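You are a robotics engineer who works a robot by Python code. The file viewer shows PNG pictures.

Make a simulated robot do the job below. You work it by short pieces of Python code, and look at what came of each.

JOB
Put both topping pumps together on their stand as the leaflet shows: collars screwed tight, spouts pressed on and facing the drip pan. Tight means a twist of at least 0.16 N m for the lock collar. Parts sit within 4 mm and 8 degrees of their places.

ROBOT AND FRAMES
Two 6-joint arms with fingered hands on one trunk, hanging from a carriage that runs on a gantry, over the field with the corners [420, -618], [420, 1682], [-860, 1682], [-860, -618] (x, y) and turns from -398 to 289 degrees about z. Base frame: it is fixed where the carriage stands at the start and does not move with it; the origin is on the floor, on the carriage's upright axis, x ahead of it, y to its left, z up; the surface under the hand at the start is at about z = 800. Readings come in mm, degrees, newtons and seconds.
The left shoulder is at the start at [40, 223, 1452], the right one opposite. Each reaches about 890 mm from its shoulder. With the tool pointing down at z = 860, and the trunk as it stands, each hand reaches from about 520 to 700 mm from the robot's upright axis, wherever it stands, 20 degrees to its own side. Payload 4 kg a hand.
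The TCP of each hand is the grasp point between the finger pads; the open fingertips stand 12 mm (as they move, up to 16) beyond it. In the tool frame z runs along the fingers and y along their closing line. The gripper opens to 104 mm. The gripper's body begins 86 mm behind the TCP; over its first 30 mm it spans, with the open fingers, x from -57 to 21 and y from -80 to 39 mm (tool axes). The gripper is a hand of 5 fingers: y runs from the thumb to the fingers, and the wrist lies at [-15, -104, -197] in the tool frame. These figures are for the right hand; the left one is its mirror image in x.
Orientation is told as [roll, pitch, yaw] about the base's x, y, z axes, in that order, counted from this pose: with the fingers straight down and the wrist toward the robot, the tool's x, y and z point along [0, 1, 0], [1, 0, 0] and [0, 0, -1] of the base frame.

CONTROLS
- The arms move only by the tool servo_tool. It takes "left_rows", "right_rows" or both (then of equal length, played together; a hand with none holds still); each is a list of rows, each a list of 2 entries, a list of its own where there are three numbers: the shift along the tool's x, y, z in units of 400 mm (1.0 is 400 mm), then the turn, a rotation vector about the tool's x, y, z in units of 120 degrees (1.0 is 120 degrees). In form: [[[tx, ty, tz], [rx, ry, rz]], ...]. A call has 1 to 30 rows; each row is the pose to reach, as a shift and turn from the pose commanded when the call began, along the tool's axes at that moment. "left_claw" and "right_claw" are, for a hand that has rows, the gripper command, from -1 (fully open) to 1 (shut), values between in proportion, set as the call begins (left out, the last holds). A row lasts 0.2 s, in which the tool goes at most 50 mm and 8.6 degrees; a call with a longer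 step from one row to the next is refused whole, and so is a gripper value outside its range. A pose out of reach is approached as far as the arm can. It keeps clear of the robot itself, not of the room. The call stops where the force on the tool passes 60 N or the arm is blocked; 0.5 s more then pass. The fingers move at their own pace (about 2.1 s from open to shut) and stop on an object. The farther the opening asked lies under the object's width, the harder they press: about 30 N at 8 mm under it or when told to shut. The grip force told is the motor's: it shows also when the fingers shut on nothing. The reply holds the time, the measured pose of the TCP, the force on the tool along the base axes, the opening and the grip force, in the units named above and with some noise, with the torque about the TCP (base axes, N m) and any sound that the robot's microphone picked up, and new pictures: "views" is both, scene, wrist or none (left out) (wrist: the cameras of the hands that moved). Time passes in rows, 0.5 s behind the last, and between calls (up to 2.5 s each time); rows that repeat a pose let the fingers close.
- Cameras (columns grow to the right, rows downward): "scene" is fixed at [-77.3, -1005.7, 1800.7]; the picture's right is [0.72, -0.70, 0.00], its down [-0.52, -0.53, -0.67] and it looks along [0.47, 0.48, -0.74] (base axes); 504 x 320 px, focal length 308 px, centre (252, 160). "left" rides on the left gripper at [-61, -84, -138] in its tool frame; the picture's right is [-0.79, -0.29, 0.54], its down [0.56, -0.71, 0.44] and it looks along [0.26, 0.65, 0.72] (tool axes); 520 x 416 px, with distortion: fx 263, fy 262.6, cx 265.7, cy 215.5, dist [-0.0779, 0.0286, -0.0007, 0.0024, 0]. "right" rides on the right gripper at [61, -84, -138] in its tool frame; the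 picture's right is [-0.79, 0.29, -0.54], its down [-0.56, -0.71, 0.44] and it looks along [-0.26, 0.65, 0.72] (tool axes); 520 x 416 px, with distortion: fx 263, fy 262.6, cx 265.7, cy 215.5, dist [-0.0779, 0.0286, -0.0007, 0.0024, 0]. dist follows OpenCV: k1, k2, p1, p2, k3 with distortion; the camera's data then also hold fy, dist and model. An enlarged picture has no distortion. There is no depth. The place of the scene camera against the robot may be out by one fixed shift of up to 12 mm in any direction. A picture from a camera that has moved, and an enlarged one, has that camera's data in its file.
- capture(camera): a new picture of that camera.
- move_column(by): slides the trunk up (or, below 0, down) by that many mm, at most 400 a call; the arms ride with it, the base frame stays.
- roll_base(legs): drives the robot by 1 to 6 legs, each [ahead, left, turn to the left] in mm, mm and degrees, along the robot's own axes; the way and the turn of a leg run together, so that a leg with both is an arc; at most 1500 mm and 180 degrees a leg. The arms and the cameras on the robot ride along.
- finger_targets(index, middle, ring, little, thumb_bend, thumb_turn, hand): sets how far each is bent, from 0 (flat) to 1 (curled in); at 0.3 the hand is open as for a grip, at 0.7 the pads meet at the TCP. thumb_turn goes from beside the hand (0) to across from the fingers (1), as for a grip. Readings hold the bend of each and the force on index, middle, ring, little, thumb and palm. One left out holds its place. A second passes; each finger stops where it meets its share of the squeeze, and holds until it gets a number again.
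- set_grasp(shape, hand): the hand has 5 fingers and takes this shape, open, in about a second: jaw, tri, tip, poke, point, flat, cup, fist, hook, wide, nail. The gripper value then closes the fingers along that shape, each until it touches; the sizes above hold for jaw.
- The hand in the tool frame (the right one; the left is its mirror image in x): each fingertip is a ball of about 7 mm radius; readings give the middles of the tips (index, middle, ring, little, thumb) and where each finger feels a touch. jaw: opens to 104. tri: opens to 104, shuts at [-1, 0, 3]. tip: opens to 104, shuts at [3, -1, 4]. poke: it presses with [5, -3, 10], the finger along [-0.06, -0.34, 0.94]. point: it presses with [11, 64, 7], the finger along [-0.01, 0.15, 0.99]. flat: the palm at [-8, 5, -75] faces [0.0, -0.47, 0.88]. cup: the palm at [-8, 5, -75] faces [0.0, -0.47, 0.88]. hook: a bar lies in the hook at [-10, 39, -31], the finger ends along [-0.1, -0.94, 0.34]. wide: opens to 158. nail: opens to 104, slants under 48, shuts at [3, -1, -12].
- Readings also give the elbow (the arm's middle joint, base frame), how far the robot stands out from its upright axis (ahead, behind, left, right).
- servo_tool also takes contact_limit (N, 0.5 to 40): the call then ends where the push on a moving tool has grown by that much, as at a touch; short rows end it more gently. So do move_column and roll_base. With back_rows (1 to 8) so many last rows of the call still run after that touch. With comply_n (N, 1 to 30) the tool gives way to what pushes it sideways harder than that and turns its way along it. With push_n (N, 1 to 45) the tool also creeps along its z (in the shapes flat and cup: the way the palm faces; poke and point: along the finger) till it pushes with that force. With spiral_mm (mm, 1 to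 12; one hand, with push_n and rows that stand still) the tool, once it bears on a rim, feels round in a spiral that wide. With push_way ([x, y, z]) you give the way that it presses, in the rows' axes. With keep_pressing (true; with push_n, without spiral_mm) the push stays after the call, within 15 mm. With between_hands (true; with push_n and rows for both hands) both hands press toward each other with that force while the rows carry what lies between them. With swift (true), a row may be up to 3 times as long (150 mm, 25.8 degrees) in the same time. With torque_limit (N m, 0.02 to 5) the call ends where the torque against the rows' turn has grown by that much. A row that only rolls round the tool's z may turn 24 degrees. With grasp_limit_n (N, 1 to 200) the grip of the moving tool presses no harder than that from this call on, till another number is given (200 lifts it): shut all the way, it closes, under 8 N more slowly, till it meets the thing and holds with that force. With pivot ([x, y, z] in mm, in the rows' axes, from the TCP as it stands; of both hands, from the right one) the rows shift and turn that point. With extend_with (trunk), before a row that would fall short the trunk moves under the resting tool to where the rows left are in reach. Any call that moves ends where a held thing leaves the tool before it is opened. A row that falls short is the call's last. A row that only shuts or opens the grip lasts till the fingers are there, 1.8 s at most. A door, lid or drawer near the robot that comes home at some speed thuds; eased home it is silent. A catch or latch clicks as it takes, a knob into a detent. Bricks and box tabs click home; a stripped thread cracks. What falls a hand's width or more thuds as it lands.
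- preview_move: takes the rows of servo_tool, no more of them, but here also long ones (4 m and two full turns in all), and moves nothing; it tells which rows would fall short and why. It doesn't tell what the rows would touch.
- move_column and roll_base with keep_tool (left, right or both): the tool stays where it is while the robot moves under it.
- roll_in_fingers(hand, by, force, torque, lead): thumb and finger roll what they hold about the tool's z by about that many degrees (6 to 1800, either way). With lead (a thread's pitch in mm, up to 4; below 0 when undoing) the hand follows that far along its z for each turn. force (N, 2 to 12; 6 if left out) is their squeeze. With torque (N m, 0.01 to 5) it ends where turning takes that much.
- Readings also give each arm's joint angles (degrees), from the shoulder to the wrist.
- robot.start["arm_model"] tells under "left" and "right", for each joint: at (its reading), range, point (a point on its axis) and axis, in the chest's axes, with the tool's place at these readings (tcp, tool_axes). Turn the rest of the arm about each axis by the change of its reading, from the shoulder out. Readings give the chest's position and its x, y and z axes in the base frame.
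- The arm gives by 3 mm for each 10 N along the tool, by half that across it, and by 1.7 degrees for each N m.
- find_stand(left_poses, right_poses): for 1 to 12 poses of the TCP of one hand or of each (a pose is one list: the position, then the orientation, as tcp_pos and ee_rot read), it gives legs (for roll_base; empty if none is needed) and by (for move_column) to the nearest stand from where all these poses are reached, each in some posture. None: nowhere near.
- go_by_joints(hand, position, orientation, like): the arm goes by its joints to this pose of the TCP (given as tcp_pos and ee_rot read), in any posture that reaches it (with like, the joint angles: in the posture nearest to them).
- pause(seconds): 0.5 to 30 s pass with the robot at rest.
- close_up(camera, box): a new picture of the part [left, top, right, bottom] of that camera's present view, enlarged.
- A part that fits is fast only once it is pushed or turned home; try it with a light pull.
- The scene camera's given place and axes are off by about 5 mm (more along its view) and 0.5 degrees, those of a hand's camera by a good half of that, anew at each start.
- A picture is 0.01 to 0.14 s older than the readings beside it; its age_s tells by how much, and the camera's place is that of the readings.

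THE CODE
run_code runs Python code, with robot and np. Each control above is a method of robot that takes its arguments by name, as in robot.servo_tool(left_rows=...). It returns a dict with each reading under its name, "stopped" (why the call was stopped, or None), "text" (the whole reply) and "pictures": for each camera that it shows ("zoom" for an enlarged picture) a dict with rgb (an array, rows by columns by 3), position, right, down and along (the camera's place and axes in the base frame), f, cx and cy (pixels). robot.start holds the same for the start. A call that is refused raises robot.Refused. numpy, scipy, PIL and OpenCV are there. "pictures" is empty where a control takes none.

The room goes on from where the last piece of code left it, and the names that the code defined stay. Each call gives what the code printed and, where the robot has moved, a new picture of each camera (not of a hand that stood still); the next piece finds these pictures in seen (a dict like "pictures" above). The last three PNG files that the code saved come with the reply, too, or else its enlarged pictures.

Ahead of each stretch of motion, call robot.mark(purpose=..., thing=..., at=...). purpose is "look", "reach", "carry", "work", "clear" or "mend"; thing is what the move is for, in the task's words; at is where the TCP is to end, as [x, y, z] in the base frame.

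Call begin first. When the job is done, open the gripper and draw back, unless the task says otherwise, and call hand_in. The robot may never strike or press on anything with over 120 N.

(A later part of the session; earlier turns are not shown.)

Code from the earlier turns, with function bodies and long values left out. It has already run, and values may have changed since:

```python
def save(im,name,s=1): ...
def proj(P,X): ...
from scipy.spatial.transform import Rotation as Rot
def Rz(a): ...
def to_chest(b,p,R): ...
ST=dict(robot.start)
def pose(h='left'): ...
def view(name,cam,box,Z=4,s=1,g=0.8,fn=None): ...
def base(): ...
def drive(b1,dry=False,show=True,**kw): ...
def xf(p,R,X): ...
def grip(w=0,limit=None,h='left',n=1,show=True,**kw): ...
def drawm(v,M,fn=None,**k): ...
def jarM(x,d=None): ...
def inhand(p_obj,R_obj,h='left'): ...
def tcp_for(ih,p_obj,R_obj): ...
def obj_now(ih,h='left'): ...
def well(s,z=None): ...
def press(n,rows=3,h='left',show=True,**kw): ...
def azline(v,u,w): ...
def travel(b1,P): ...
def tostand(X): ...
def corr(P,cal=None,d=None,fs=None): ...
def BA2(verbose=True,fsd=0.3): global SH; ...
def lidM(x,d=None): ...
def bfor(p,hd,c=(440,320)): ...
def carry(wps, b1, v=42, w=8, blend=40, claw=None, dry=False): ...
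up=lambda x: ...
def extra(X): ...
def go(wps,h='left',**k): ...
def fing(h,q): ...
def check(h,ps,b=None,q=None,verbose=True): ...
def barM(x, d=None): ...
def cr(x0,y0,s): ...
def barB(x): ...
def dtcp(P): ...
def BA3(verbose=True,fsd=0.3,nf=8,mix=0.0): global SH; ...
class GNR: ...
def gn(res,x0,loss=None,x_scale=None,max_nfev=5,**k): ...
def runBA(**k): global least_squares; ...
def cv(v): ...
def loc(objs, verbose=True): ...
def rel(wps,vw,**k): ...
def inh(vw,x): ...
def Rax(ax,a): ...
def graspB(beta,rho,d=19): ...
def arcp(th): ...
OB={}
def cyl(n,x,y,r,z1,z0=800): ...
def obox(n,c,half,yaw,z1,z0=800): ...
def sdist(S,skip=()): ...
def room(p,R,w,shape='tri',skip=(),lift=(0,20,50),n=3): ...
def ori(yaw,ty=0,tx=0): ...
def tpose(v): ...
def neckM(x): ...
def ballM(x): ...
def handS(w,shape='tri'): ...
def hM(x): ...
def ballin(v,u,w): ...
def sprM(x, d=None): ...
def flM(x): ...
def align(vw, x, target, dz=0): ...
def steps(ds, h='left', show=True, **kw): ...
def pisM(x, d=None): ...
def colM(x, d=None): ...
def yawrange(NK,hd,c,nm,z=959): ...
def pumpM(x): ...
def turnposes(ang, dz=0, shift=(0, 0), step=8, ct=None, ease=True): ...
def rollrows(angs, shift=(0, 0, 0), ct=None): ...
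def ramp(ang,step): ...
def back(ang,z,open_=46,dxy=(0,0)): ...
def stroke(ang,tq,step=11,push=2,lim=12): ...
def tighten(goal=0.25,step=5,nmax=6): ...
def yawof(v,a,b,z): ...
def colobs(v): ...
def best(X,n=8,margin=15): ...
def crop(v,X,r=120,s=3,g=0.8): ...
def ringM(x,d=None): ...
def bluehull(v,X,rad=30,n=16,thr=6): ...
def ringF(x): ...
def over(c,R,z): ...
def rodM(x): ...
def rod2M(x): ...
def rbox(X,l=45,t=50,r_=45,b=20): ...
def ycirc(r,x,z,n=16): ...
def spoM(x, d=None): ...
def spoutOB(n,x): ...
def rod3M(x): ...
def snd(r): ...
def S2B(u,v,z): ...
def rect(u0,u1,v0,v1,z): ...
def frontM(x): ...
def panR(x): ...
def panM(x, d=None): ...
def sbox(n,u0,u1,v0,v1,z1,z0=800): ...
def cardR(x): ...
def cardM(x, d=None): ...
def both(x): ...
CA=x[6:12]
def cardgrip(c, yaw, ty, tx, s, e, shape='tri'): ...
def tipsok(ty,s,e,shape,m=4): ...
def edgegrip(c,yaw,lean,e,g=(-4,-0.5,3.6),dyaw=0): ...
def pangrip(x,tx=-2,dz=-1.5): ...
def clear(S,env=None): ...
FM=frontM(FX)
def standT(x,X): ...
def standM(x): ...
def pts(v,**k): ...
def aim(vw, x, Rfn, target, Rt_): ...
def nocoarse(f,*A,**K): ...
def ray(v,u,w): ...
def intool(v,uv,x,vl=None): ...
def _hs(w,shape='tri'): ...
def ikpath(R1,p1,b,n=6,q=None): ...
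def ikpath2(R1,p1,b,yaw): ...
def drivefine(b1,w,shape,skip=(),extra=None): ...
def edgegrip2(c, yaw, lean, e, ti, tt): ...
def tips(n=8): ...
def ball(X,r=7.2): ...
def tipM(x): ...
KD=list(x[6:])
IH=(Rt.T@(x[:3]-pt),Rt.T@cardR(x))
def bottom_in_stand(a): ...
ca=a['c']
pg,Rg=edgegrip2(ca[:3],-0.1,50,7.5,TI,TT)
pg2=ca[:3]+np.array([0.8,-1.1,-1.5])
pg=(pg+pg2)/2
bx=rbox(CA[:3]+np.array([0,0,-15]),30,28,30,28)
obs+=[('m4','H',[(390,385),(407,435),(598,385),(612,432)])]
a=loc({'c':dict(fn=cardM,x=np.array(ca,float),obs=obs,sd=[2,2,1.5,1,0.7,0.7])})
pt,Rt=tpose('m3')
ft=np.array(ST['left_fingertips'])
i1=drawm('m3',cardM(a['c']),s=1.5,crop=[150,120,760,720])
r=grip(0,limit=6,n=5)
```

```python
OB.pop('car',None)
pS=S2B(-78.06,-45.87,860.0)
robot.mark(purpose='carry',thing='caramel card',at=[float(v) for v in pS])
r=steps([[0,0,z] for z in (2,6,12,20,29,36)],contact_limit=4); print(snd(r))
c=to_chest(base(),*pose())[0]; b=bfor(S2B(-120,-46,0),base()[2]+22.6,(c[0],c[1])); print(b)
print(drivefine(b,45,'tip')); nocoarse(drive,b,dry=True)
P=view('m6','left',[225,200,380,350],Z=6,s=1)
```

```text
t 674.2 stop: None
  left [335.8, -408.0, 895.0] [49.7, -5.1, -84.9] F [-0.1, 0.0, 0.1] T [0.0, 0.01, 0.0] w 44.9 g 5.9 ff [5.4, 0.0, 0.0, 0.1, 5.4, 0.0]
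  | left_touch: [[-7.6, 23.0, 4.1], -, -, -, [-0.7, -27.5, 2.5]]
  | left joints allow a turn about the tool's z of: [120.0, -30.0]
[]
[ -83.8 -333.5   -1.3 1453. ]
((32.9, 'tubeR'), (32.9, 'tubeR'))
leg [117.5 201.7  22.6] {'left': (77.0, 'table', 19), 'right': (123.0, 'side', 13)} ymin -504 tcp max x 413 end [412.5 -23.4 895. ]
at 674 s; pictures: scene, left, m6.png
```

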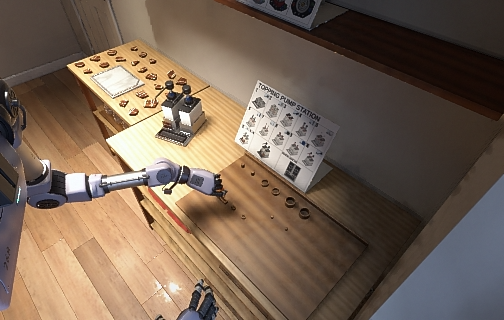

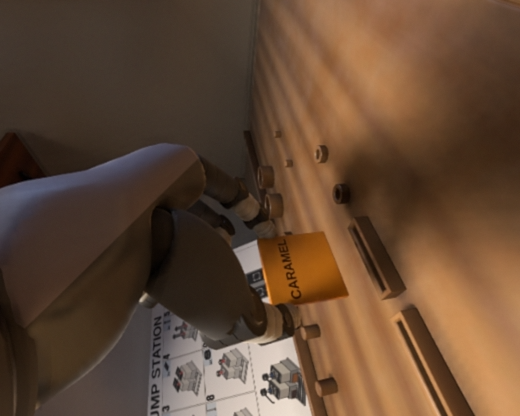

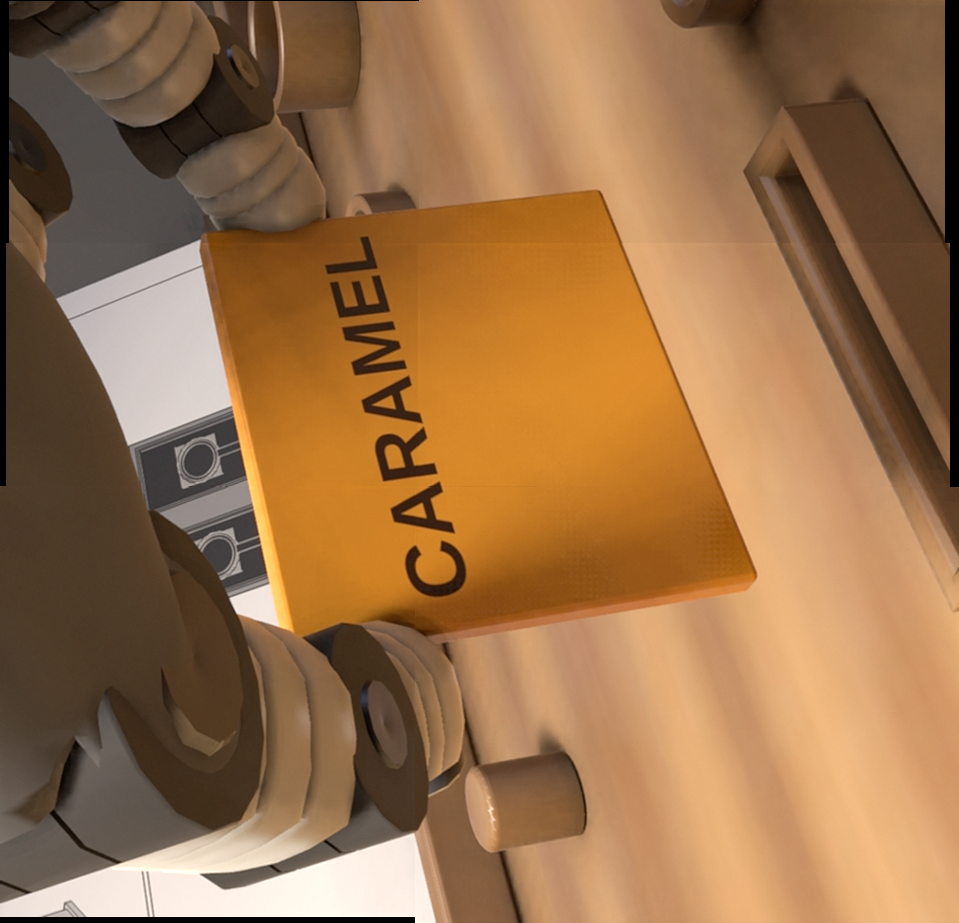

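```python
r=nocoarse(drive,b,show=False); print(r['stopped'],snd(r),pose()[0],ST['left_ee_rot'],base(),tostand(pose()[0]),ST['left_gripper_width'])
P=view('n1','left',[225,170,420,390],Z=6,s=.85)
bx=rbox(S2B(-95,-30,840),45,40,40,30); P=view('n2','right',bx,Z=6,s=1.6)
```

```text
leg [117.5 201.7  22.6] {'left': (77.0, 'table', 19), 'right': (123.0, 'side', 13)} ymin -504 tcp max x 413 end [412.5 -23.4 895. ]
None [] [412.  -25.9 896. ] [49.7, -5.1, -62.2] [ -83.9 -334.2   -1.3 1451.5] [[-121.4  -48.1  896. ]] 44.9
[174.8 236.6]
at 676 s; pictures: scene, right, left, n1.png, n2.png
```

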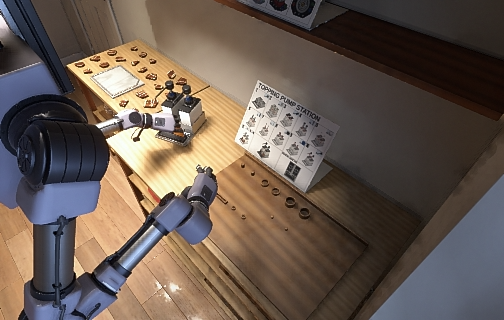

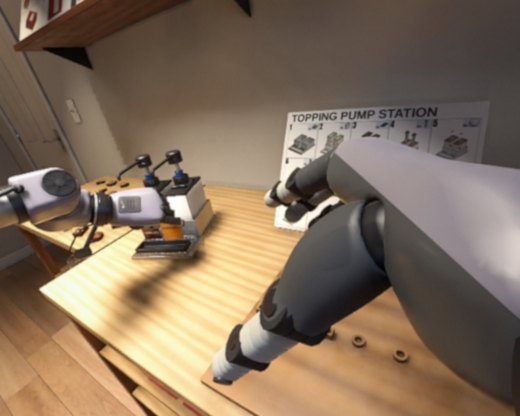

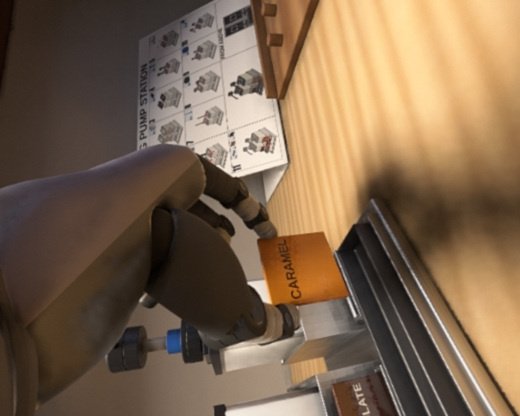

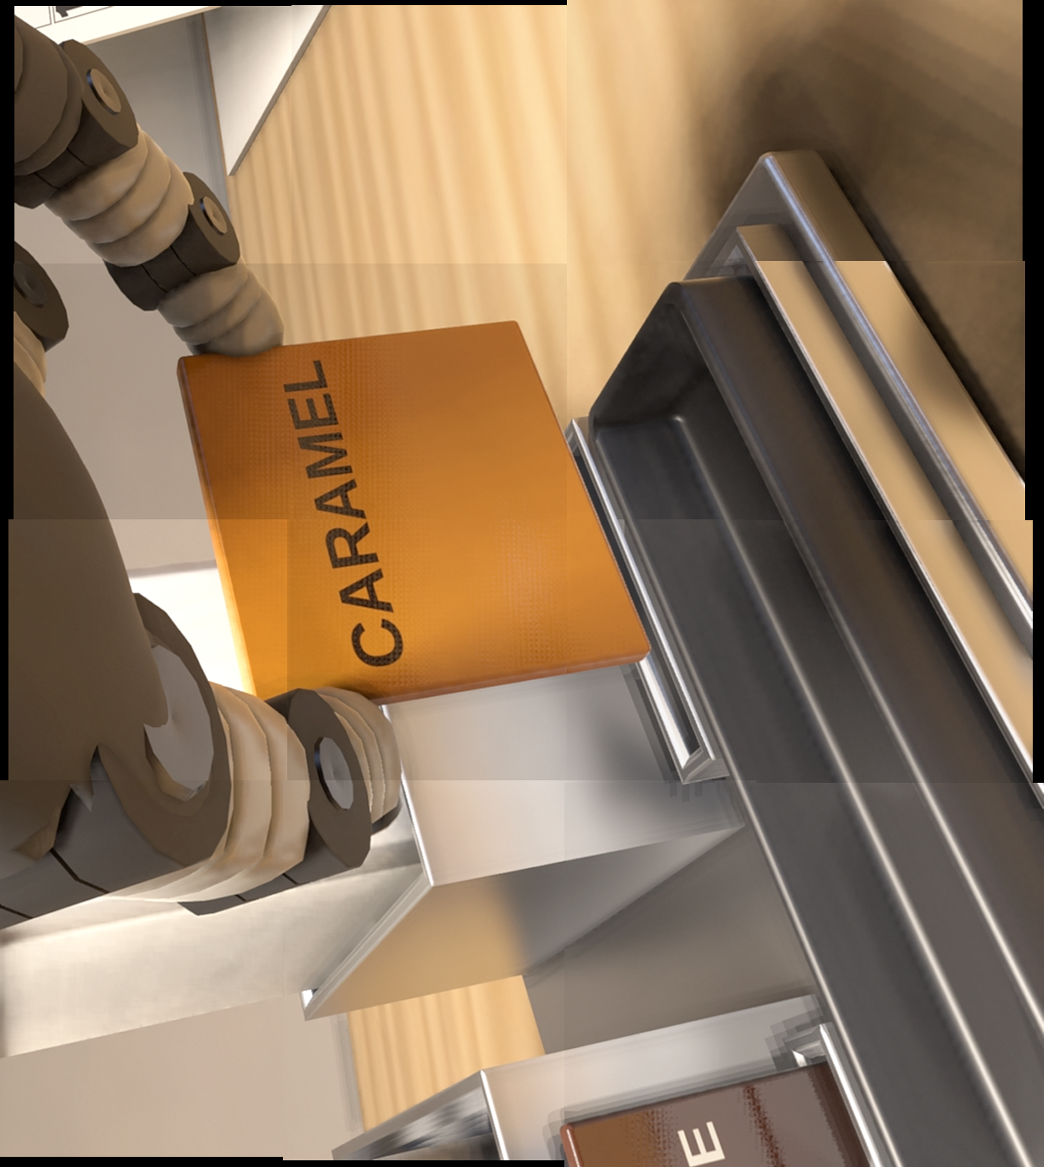

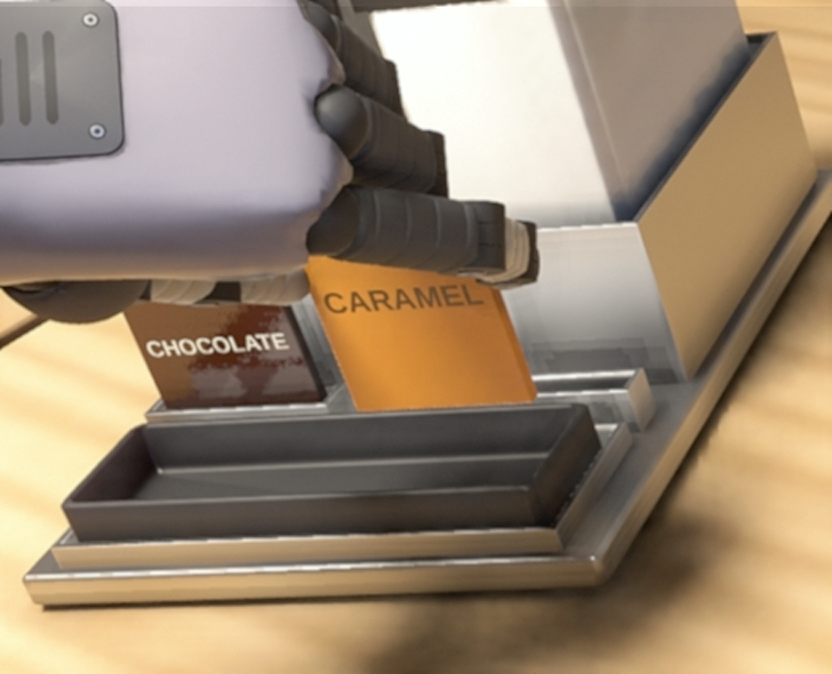

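```python
M0=standM([0,0,0,0])
for v in ['n1','n2']:
    C=cv(v); H_,W_=C['rgb'].shape[:2]; o=[]
    for k,X in M0.items():
        if k[0]=='P':
            uv=proj(C,X[0])
            if 0<uv[0]<W_ and 0<uv[1]<H_: o.append('%s(%.0f,%.0f)'%(k[1:],*uv))
    print(v,' '.join(o))
print({k:np.round(tostand(v)[0],1).tolist() for k,v in FM.items() if k[0]=='P'})
save(drawm('n1',M0,s=1.6,crop=[380,120,900,1160]),'o1.png'); save(drawm('n2',M0,s=1.4),'o2.png')
```

```text
n1 Lbr(787,1042) Lbr0(867,1023) Lbri(888,1045) Lfr(824,1028) Lfr0(907,1009) Lfri(906,1039) Rbr(557,458) Rbr0(621,450) Rbri(633,456) Rfr(576,426) Rfr0(642,418) Rfri(643,442) Rfl(715,764) Rfl0(791,750) Rfli(773,737) Rbl(687,788) Rbl0(760,774) Rbli(759,748) Pbr(623,412) Pbri(668,414) Pfr(739,235) Pfri(775,262) wRfl(432,890) wRfl0(740,830) wLfr(483,1076) wLfr0(810,1001) wRfr(325,493) wRfr0(588,460) Pfr0(774,232)
n2 Lbr(348,388) Lbr0(362,423) Lbri(348,430) Lfr(329,410) Lfr0(344,446) Lfri(340,440) Lfl(148,419) Lfl0(164,455) Lfli(179,448) Lbl(169,397) Lbl0(184,432) Lbli(188,438) Rbr(645,372) Rbr0(657,409) Rbri(643,415) Rfr(630,395) Rfr0(643,432) Rfri(637,426) Rfl(440,404) Rfl0(454,441) Rfli(468,434) Rbl(457,382) Rbl0(470,418) Rbli(476,424) Pbr(628,425) Pbri(619,449) Pfr(559,533) Pfri(559,543) Pfl(55,553) Pfli(80,562) Pbl(151,448) Pbli(162,470) wRfl(415,241) wRfl0(473,394) wLfr(337,246) wLfr0(397,398) wLfl(125,260) wLfl0(192,409) wRfr(639,226) wRfr0(690,383) Pfl0(64,569) Pfr0(566,550)
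{'PLbr': [-72.6, 17.1, 825.1], 'PLbr0': [-72.6, 17.1, 812.6], 'PLbri': [-75.6, 20.1, 812.6], 'PLfr': [-83.6, 17.1, 825.1], 'PLfr0': [-83.6, 17.1, 812.6], 'PLfri': [-80.5, 20.1, 812.6], 'PLfl': [-83.6, 74.6, 825.1], 'PLfl0': [-83.6, 74.6, 812.6], 'PLfli': [-80.5, 71.6, 812.6], 'PLbl': [-72.6, 74.6, 825.1], 'PLbl0': [-72.6, 74.6, 812.6], 'PLbli': [-75.6, 71.6, 812.6], 'PRbr': [-72.6, -74.6, 825.1], 'PRbr0': [-72.6, -74.6, 812.6], 'PRbri': [-75.6, -71.6, 812.6], 'PRfr': [-83.6, -74.6, 825.1], 'PRfr0': [-83.6, -74.6, 812.6], 'PRfri': [-80.5, -71.6, 812.6], 'PRfl': [-83.6, -17.1, 825.1], 'PRfl0': [-83.6, -17.1, 812.6], 'PRfli': [-80.5, -20.1, 812.6], 'PRbl': [-72.6, -17.1, 825.1], 'PRbl0': [-72.6, -17.1, 812.6], 'PRbli': [-75.6, -20.1, 812.6], 'PPbr': [-88.2, -73.7, 818.3], 'PPbri': [-91.3, -70.6, 812.6], 'PPfr': [-136.1, -73.7, 818.3], 'PPfri': [-133.0, -70.6, 812.6], 'PPfl': [-136.1, 73.7, 818.3], 'PPfli': [-133.0, 70.6, 812.6], 'PPbl': [-88.2, 73.7, 818.3], 'PPbli': [-91.3, 70.6, 812.6], 'PwRfl': [-60.0, -12.2, 864.7], 'PwRfl0': [-60.0, -12.2, 812.6], 'PwLfr': [-60.0, 12.2, 864.7], 'PwLfr0': [-60.0, 12.2, 812.6], 'PwLfl': [-60.0, 79.6, 864.7], 'PwLfl0': [-60.0, 79.6, 812.6], 'PwRfr': [-60.0, -79.8, 864.7], 'PwRfr0': [-60.0, -79.8, 812.6], 'PPfl0': [-136.1, 73.7, 812.6], 'PPfr0': [-136.1, -73.7, 812.6]}
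at 676 s; pictures: o1.png, o2.png
```

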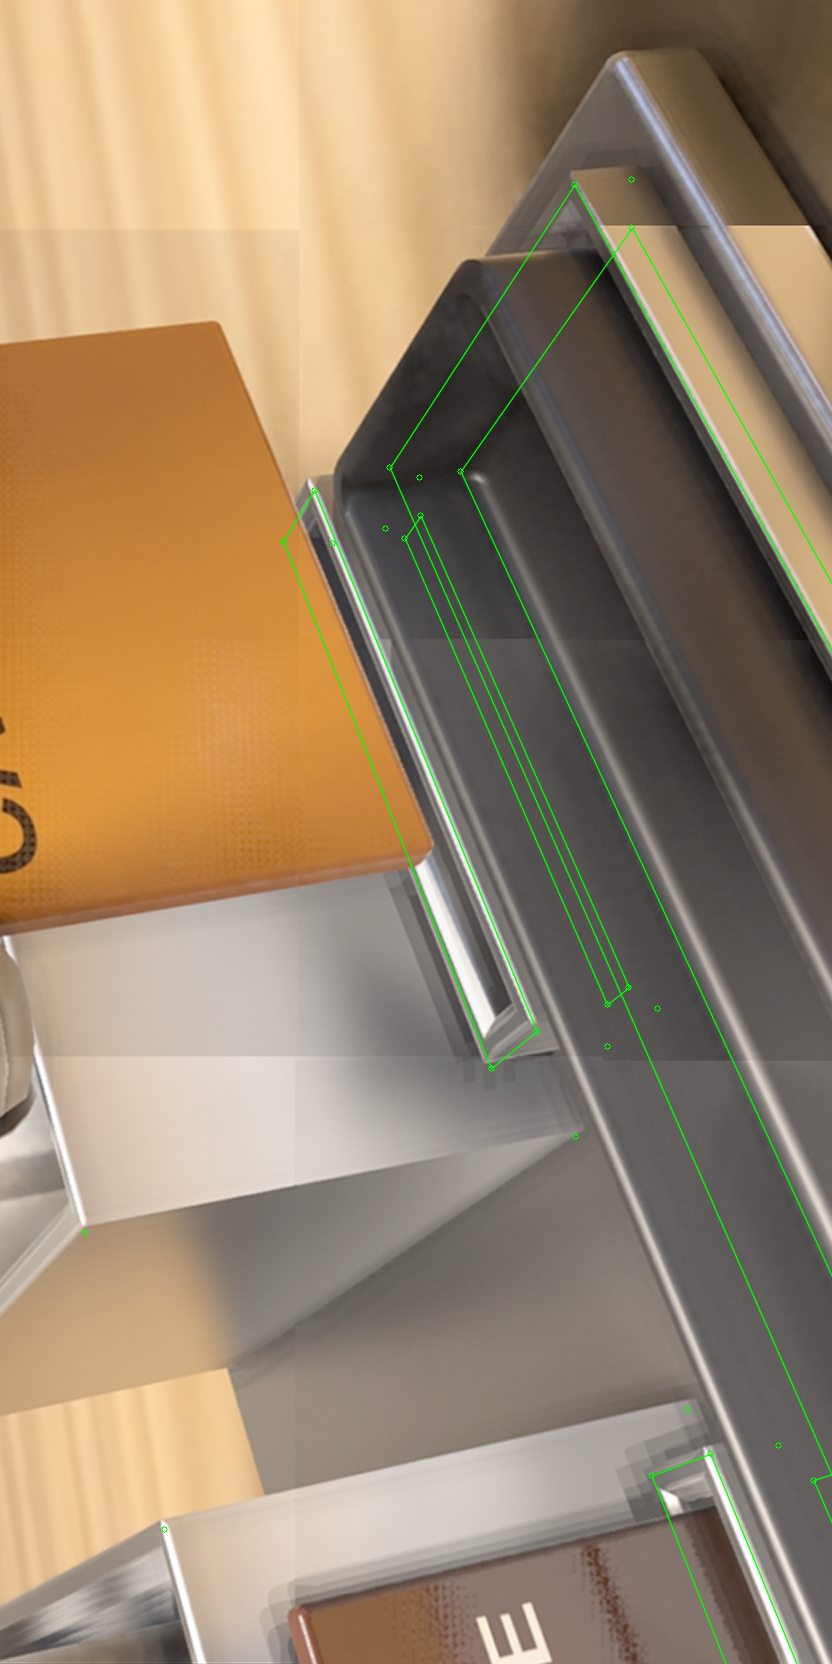

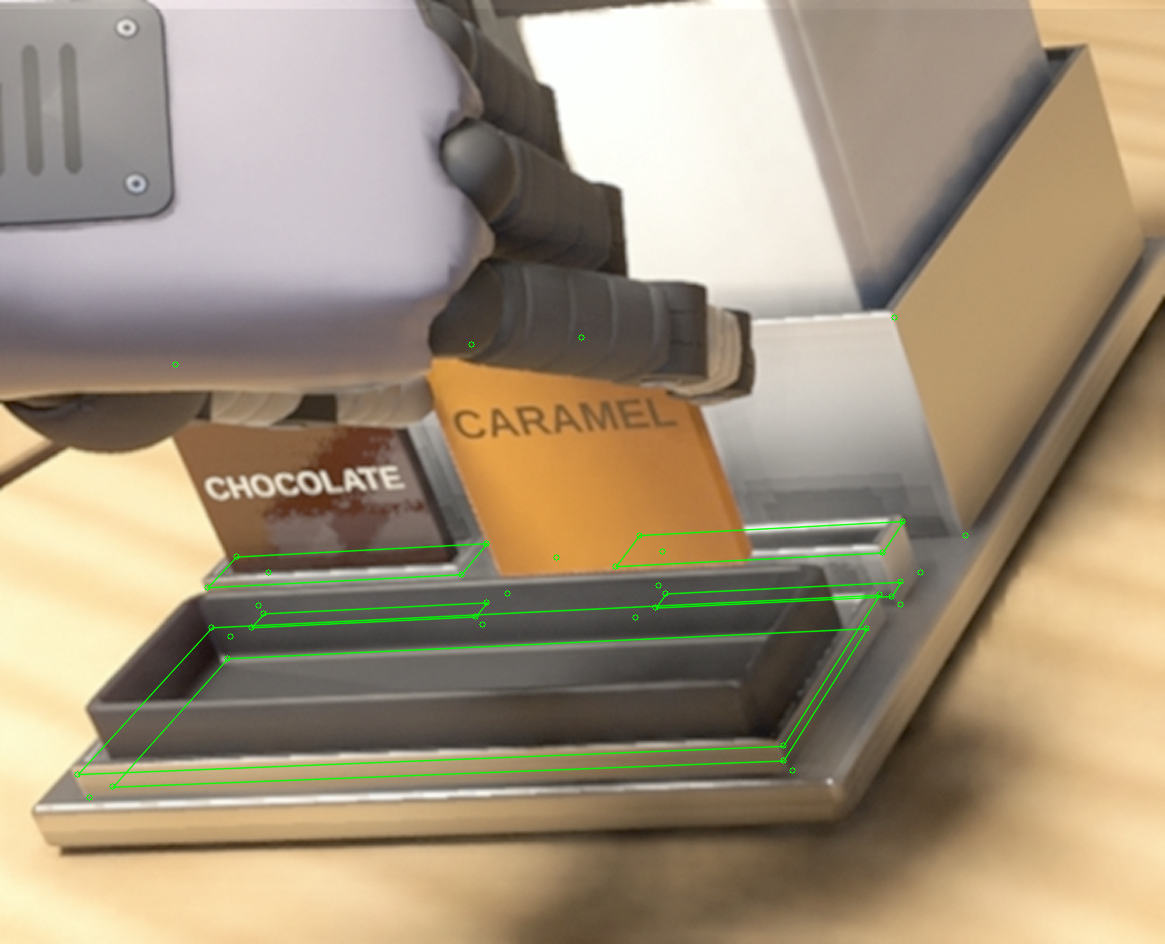

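```python
so=pts('n1',Rfr=(573,419),Rfl=(715.6,758),Rbl=(683.8,783.8),Pfr=(737,227.5),wRfl=(432,886.3),wRfl0=(744,826.3),wLfr=(482,1070.6),Lfr=(822.5,1024.4))
so+=pts('n2',Rbr=(643,369),Rfr=(627,391),Lfl=(146,415),Pbr=(626,423),Pfr=(557,529),Pfl=(52,549),wRfr=(638,222),wRfr0=(688,380))
co=pts('n1',tfr=(185,356),bfr=(517,321),bfl=(651,648),bbl=(643,660),tbr=(177,368))+[('n1','H',[(350,338),(450,327),(560,425),(610,547),(450,691),(560,673),(196,460),(220,575),(240,670)])]
co+=pts('n2',bfl=(357,411),bfr=(529,403))+[('n2','H',[(320,305),(340,365),(515,335),(532,380),(440,407)])]
p,R=pose(); x0=np.r_[p+[0,0,2.5],22.6,0,0]
a=loc({'c':dict(fn=cardM,x=x0,obs=co,sd=[3,3,3,3,3,3]),'st':dict(fn=standM,x=np.zeros(4),obs=so,sd=[2,2,1,1])})
pt,Rt=tpose('n1'); print('card in tool',Rt.T@(a['c'][:3]-pt),bottom_in_stand(a))
st=a['st']; tg=standT(st,S2B(-78.06,-45.87,812.6+KD[2]))[0]
pF,RF=aim('n1',a['c'],cardR,tg,cardR([0,0,0,22.6+st[3],0,0])); print(pF,np.degrees(Rot.from_matrix(RF@Rt.T).as_rotvec()))
pA=pF+Rz(22.6)@np.array([-8,0,26.]); pB=pF+[0,0,17.5]
for q in (p,(p+pA)/2,pA,pB,pF): print(room(q,RF,45,'tip',lift=(0,)))
print(room(pF,RF,58,'tip',lift=(0,)))
save(drawm('n1',{**cardM(a['c']),**{k+'s':v for k,v in standM(st).items()}},s=1.5,crop=[150,200,850,900]),'o1.png')
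```

```text
big res c n2 H [1.1 0.2 0.4 0.1 0.1]
c [411.7, -24.53, 898.88, 22.62, 0.18, 0.63] sd [0.78, 0.66, 0.55, 0.57, 0.35, 0.66]
st [-0.53, -0.58, 0.41, 0.0] sd [0.68, 0.65, 0.57, 0.18]
card in tool [ 2.4 -1.1 -1.9] [[-121.   -21.5  849. ]
 [-121.   -70.9  848.8]]
[451.3  -9.  859.6] [ 0.1 -0.6 -0. ]
[(34.9, 'tubeR'), (52.2, 'panS'), (56.7, 'cardL')]
[(26.6, 'tubeR'), (40.5, 'wellR'), (42.3, 'jarR')]
[(21.3, 'tubeR'), (22.6, 'wellR'), (25.0, 'jarR')]
[(11.8, 'wellR'), (17.0, 'jarR'), (17.1, 'lidR')]
[(10.8, 'wellR'), (17.0, 'jarR'), (17.5, 'lidR')]
[(11.0, 'wellR'), (17.5, 'lidR'), (18.4, 'cardL')]
at 676 s; pictures: o1.png
```

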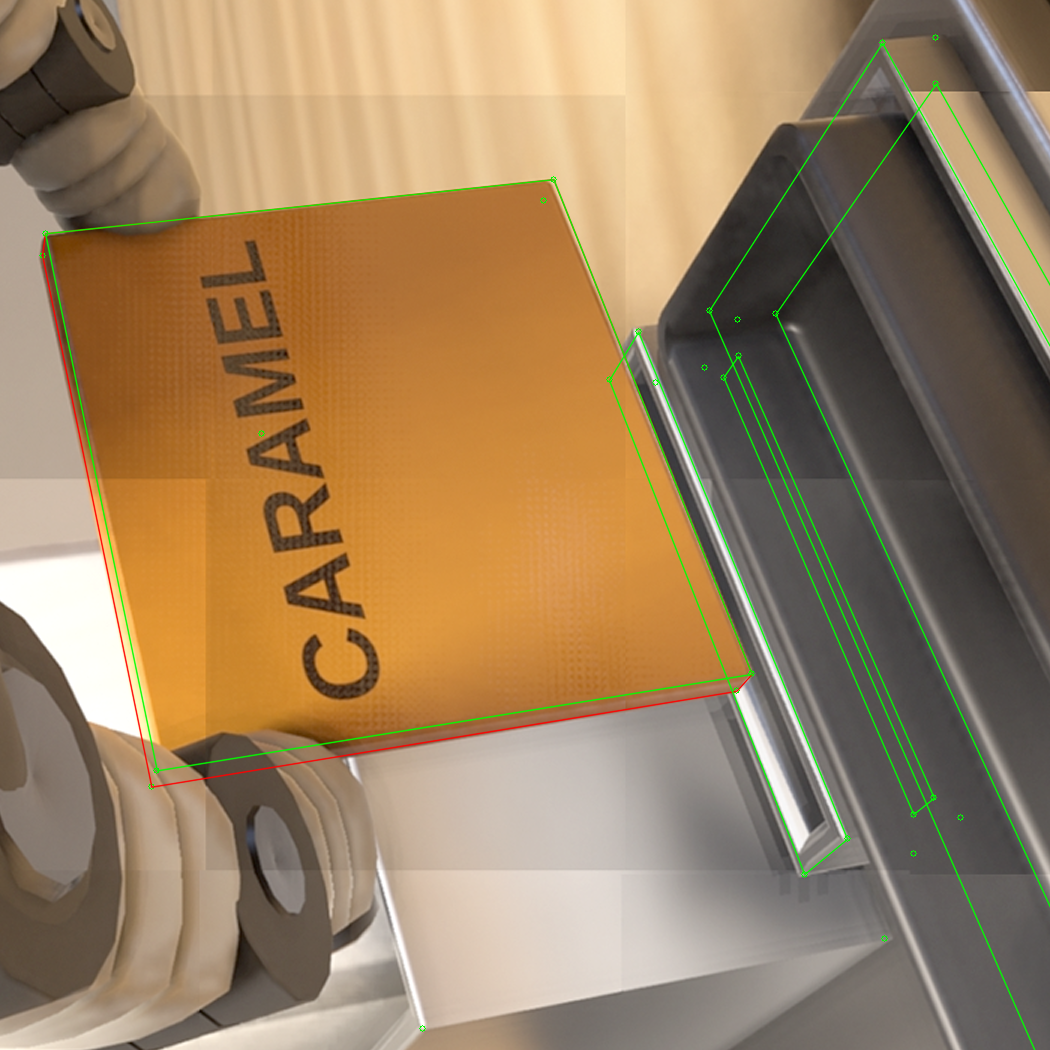

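```python
robot.mark(purpose='carry',thing='caramel card',at=[float(v) for v in pF])
r=nocoarse(rel,[(pA,RF),(pB,RF)],'n1',v=14,w=4,blend=6,acc=6,contact_limit=2); print(snd(r))
P=view('n3','left',[235,205,400,350],Z=6,s=1)
bx=rbox(S2B(-85,-40,835),30,25,28,20); P=view('n4','right',bx,Z=6,s=2.2)
```

```text
t 679.2 stop: None
  left [451.7, -10.5, 876.9] [50.5, -5.5, -62.2] F [-0.4, 0.0, -0.9] T [0.0, 0.01, 0.01] w 44.9 g 5.8 ff [5.4, 0.0, 0.0, 0.0, 5.5, 0.0]
  | left_touch: [[-6.7, 22.5, 3.7], -, -, -, [-1.5, -27.4, 2.6]]
  | left joints allow a turn about the tool's z of: [130.0, -20.0]
   err [ 0.7 -1.3 -0.3] ang 0.27
[]
[180.5 235.9]
at 679 s; pictures: scene, left, n3.png, n4.png
```

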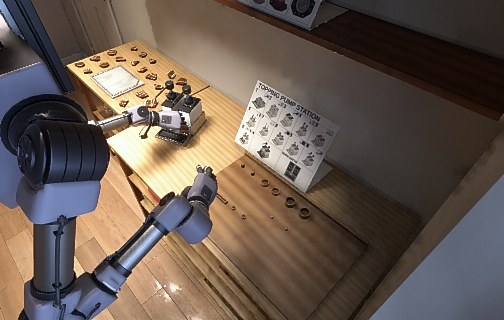

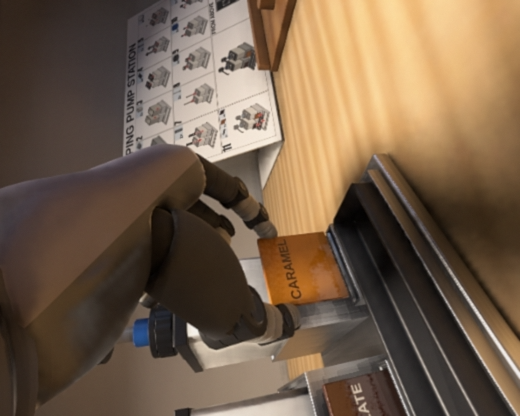

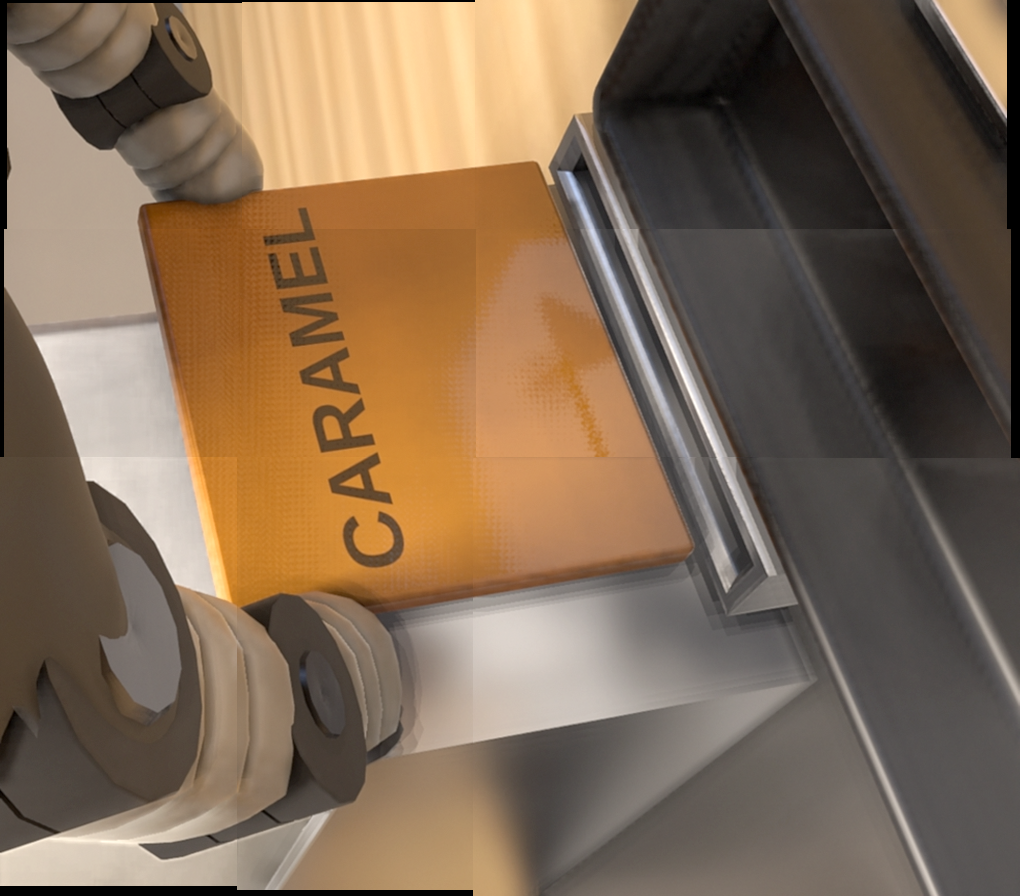

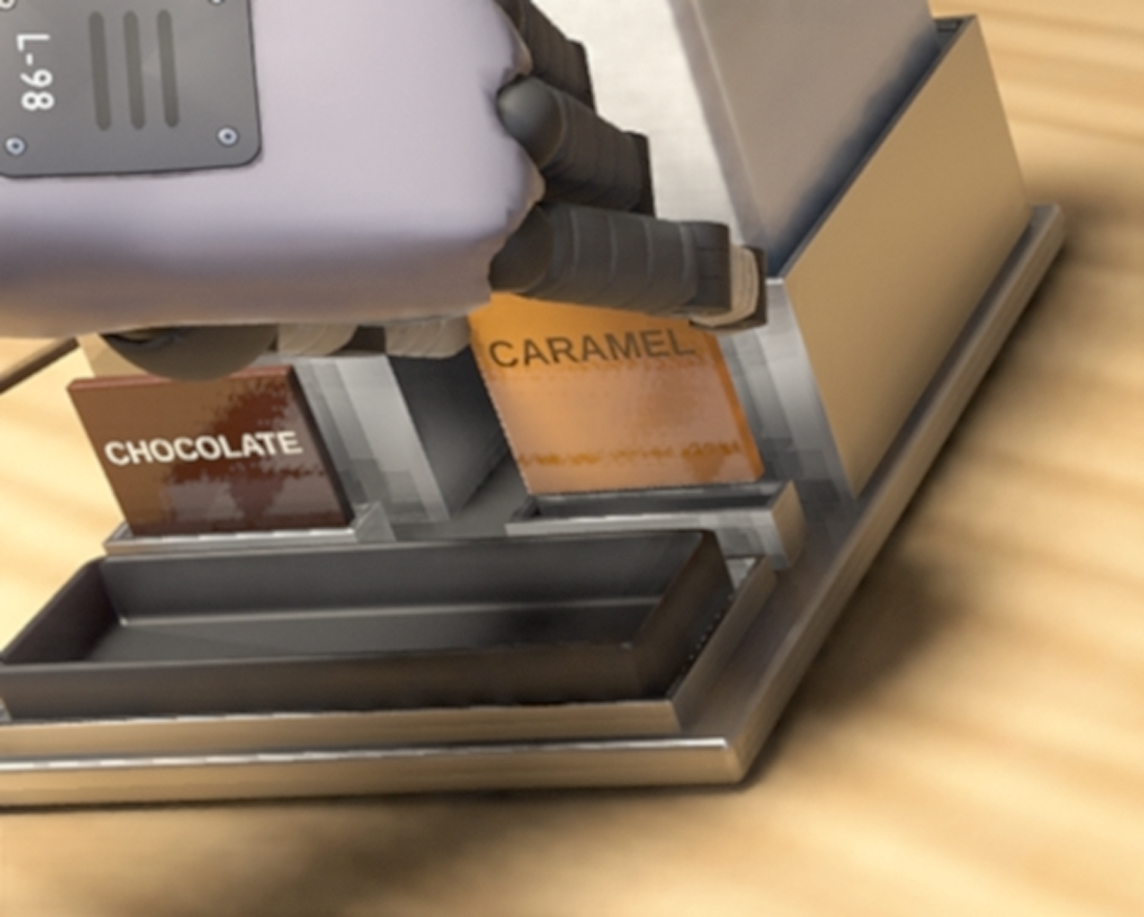

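```python
so=pts('n3',Rfr=(577,113),Rbr=(549,164),Rfl=(778,574),Rbl=(727,615),wRfl0=(815,679))
so+=pts('n4',Rbr=(793,482),Rfr=(770,511),Rfl=(506,527),Lfl=(104,546),Pbr=(767,556),Pfr=(671,702),wRfr=(781,280),wRfr0=(855,497))
co=pts('n3',tfr=(146,204),bfr=(538,161),bfl=(693,548),bbl=(685,561),tbr=(138,218))+[('n3','H',[(330,183),(450,170),(590,292),(655,455),(450,601),(600,576),(158,318),(186,450),(215,590)])]
co+=pts('n4',bfl=(530,494),bfr=(755,481))+[('n4','H',[(477,366),(505,432),(730,380),(755,445),(640,488)])]
p,R=pose(); x0=np.r_[p+[0,0,2.5],22.6,0,0]
a=loc({'c':dict(fn=cardM,x=x0,obs=co,sd=[3,3,3,3,3,3]),'st':dict(fn=standM,x=np.zeros(4),obs=so,sd=[2,2,1,1])})
pt,Rt=tpose('n3'); print('card in tool',Rt.T@(a['c'][:3]-pt),np.round(bottom_in_stand(a),2).tolist(),np.round(bottom_in_stand(a).mean(0)-[-78.06,-45.87,812.6],2).tolist())
save(drawm('n3',{**cardM(a['c']),**{k+'s':v for k,v in standM(a['st']).items()}},s=2,crop=[440,80,880,720]),'o1.png')
save(drawm('n4',{**cardM(a['c']),**{k+'s':v for k,v in standM(a['st']).items()}},s=2.5,crop=[450,280,880,600]),'o2.png')
```

```text
c [450.09, -8.57, 880.29, 22.83, -0.35, -0.83] sd [0.78, 0.65, 0.57, 0.51, 0.3, 0.57]
st [-1.05, -0.74, 0.73, -0.12] sd [0.72, 0.63, 0.58, 0.18]
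card in tool [ 2.1 -1.6 -2.7] [[-77.71, -21.96, 829.84], [-77.38, -71.36, 830.14]] [0.51, -0.79, 17.39]
at 679 s; pictures: o1.png, o2.png
```

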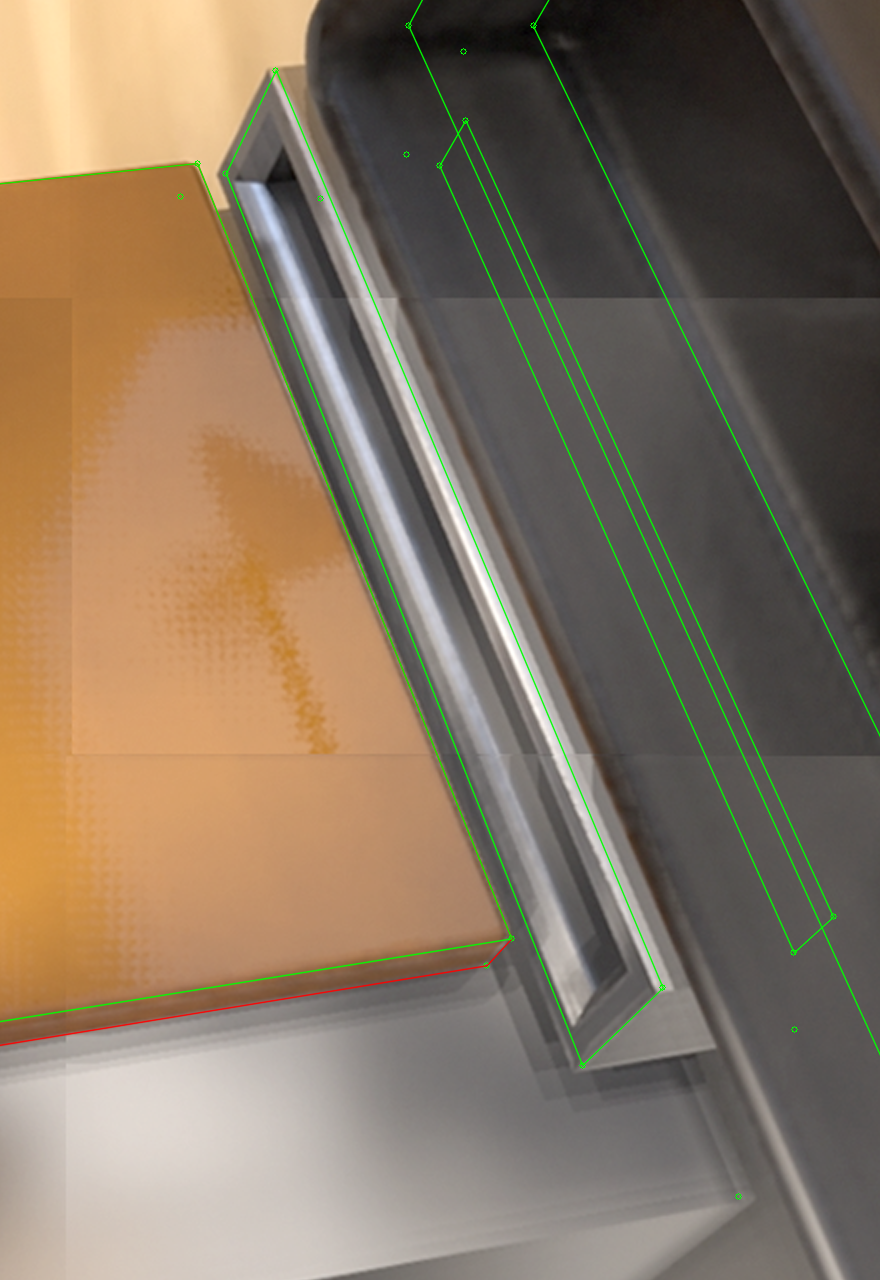

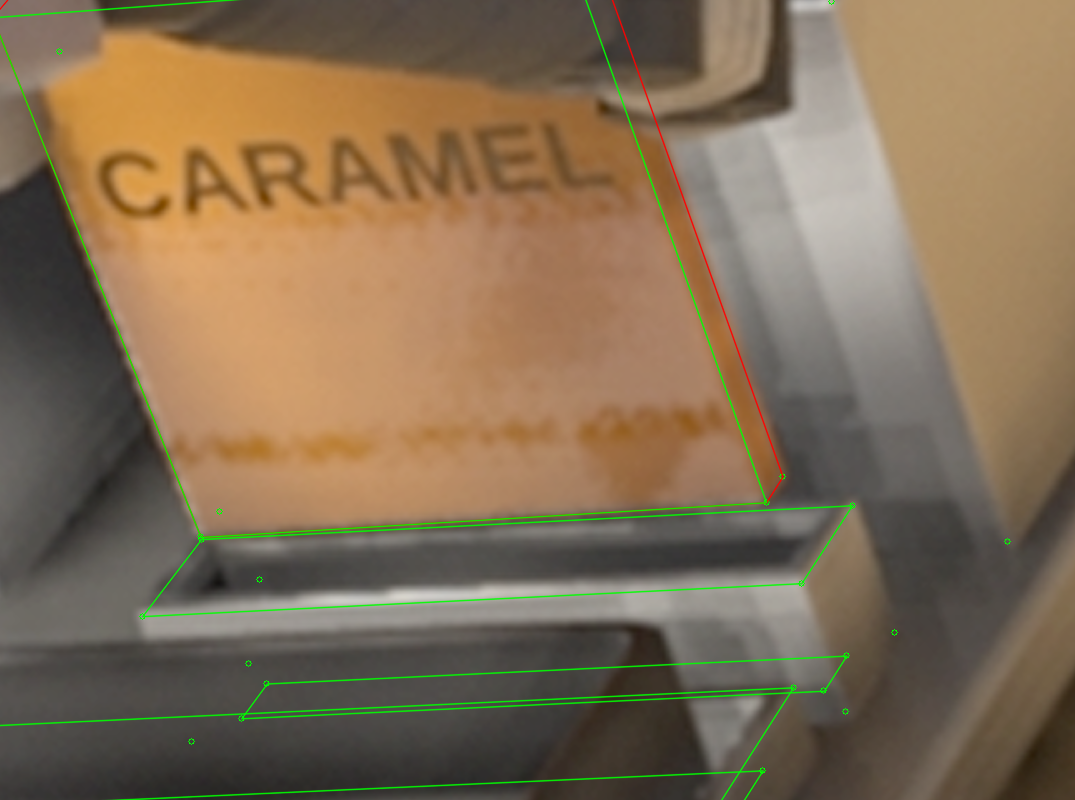

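```python
d=Rz(22.6)@np.array([-0.4,0.8,0])
r=steps([d*0.7+[0,0,-1.5]]+[d+[0,0,-z] for z in (3.5,6,9,12,15,17)],contact_limit=1.8); print(snd(r))
P=view('n5','left',[235,205,400,350],Z=6,s=1)
P=view('n6','right',bx,Z=6,s=2.2)
```

```text
t 681.1 stop: None
  left [450.0, -7.6, 860.9] [50.6, -5.4, -62.2] F [-0.1, 0.1, 0.7] T [0.0, 0.0, 0.0] w 44.9 g 6.3 ff [5.4, 0.1, 0.0, 0.1, 5.4, 0.1]
  | left_touch: [[-6.2, 23.1, 4.3], -, -, -, [-0.3, -26.6, 3.2]]
  | left joints allow a turn about the tool's z of: [140.0, -20.0]
[]
at 681 s; pictures: scene, left, n5.png, n6.png
```

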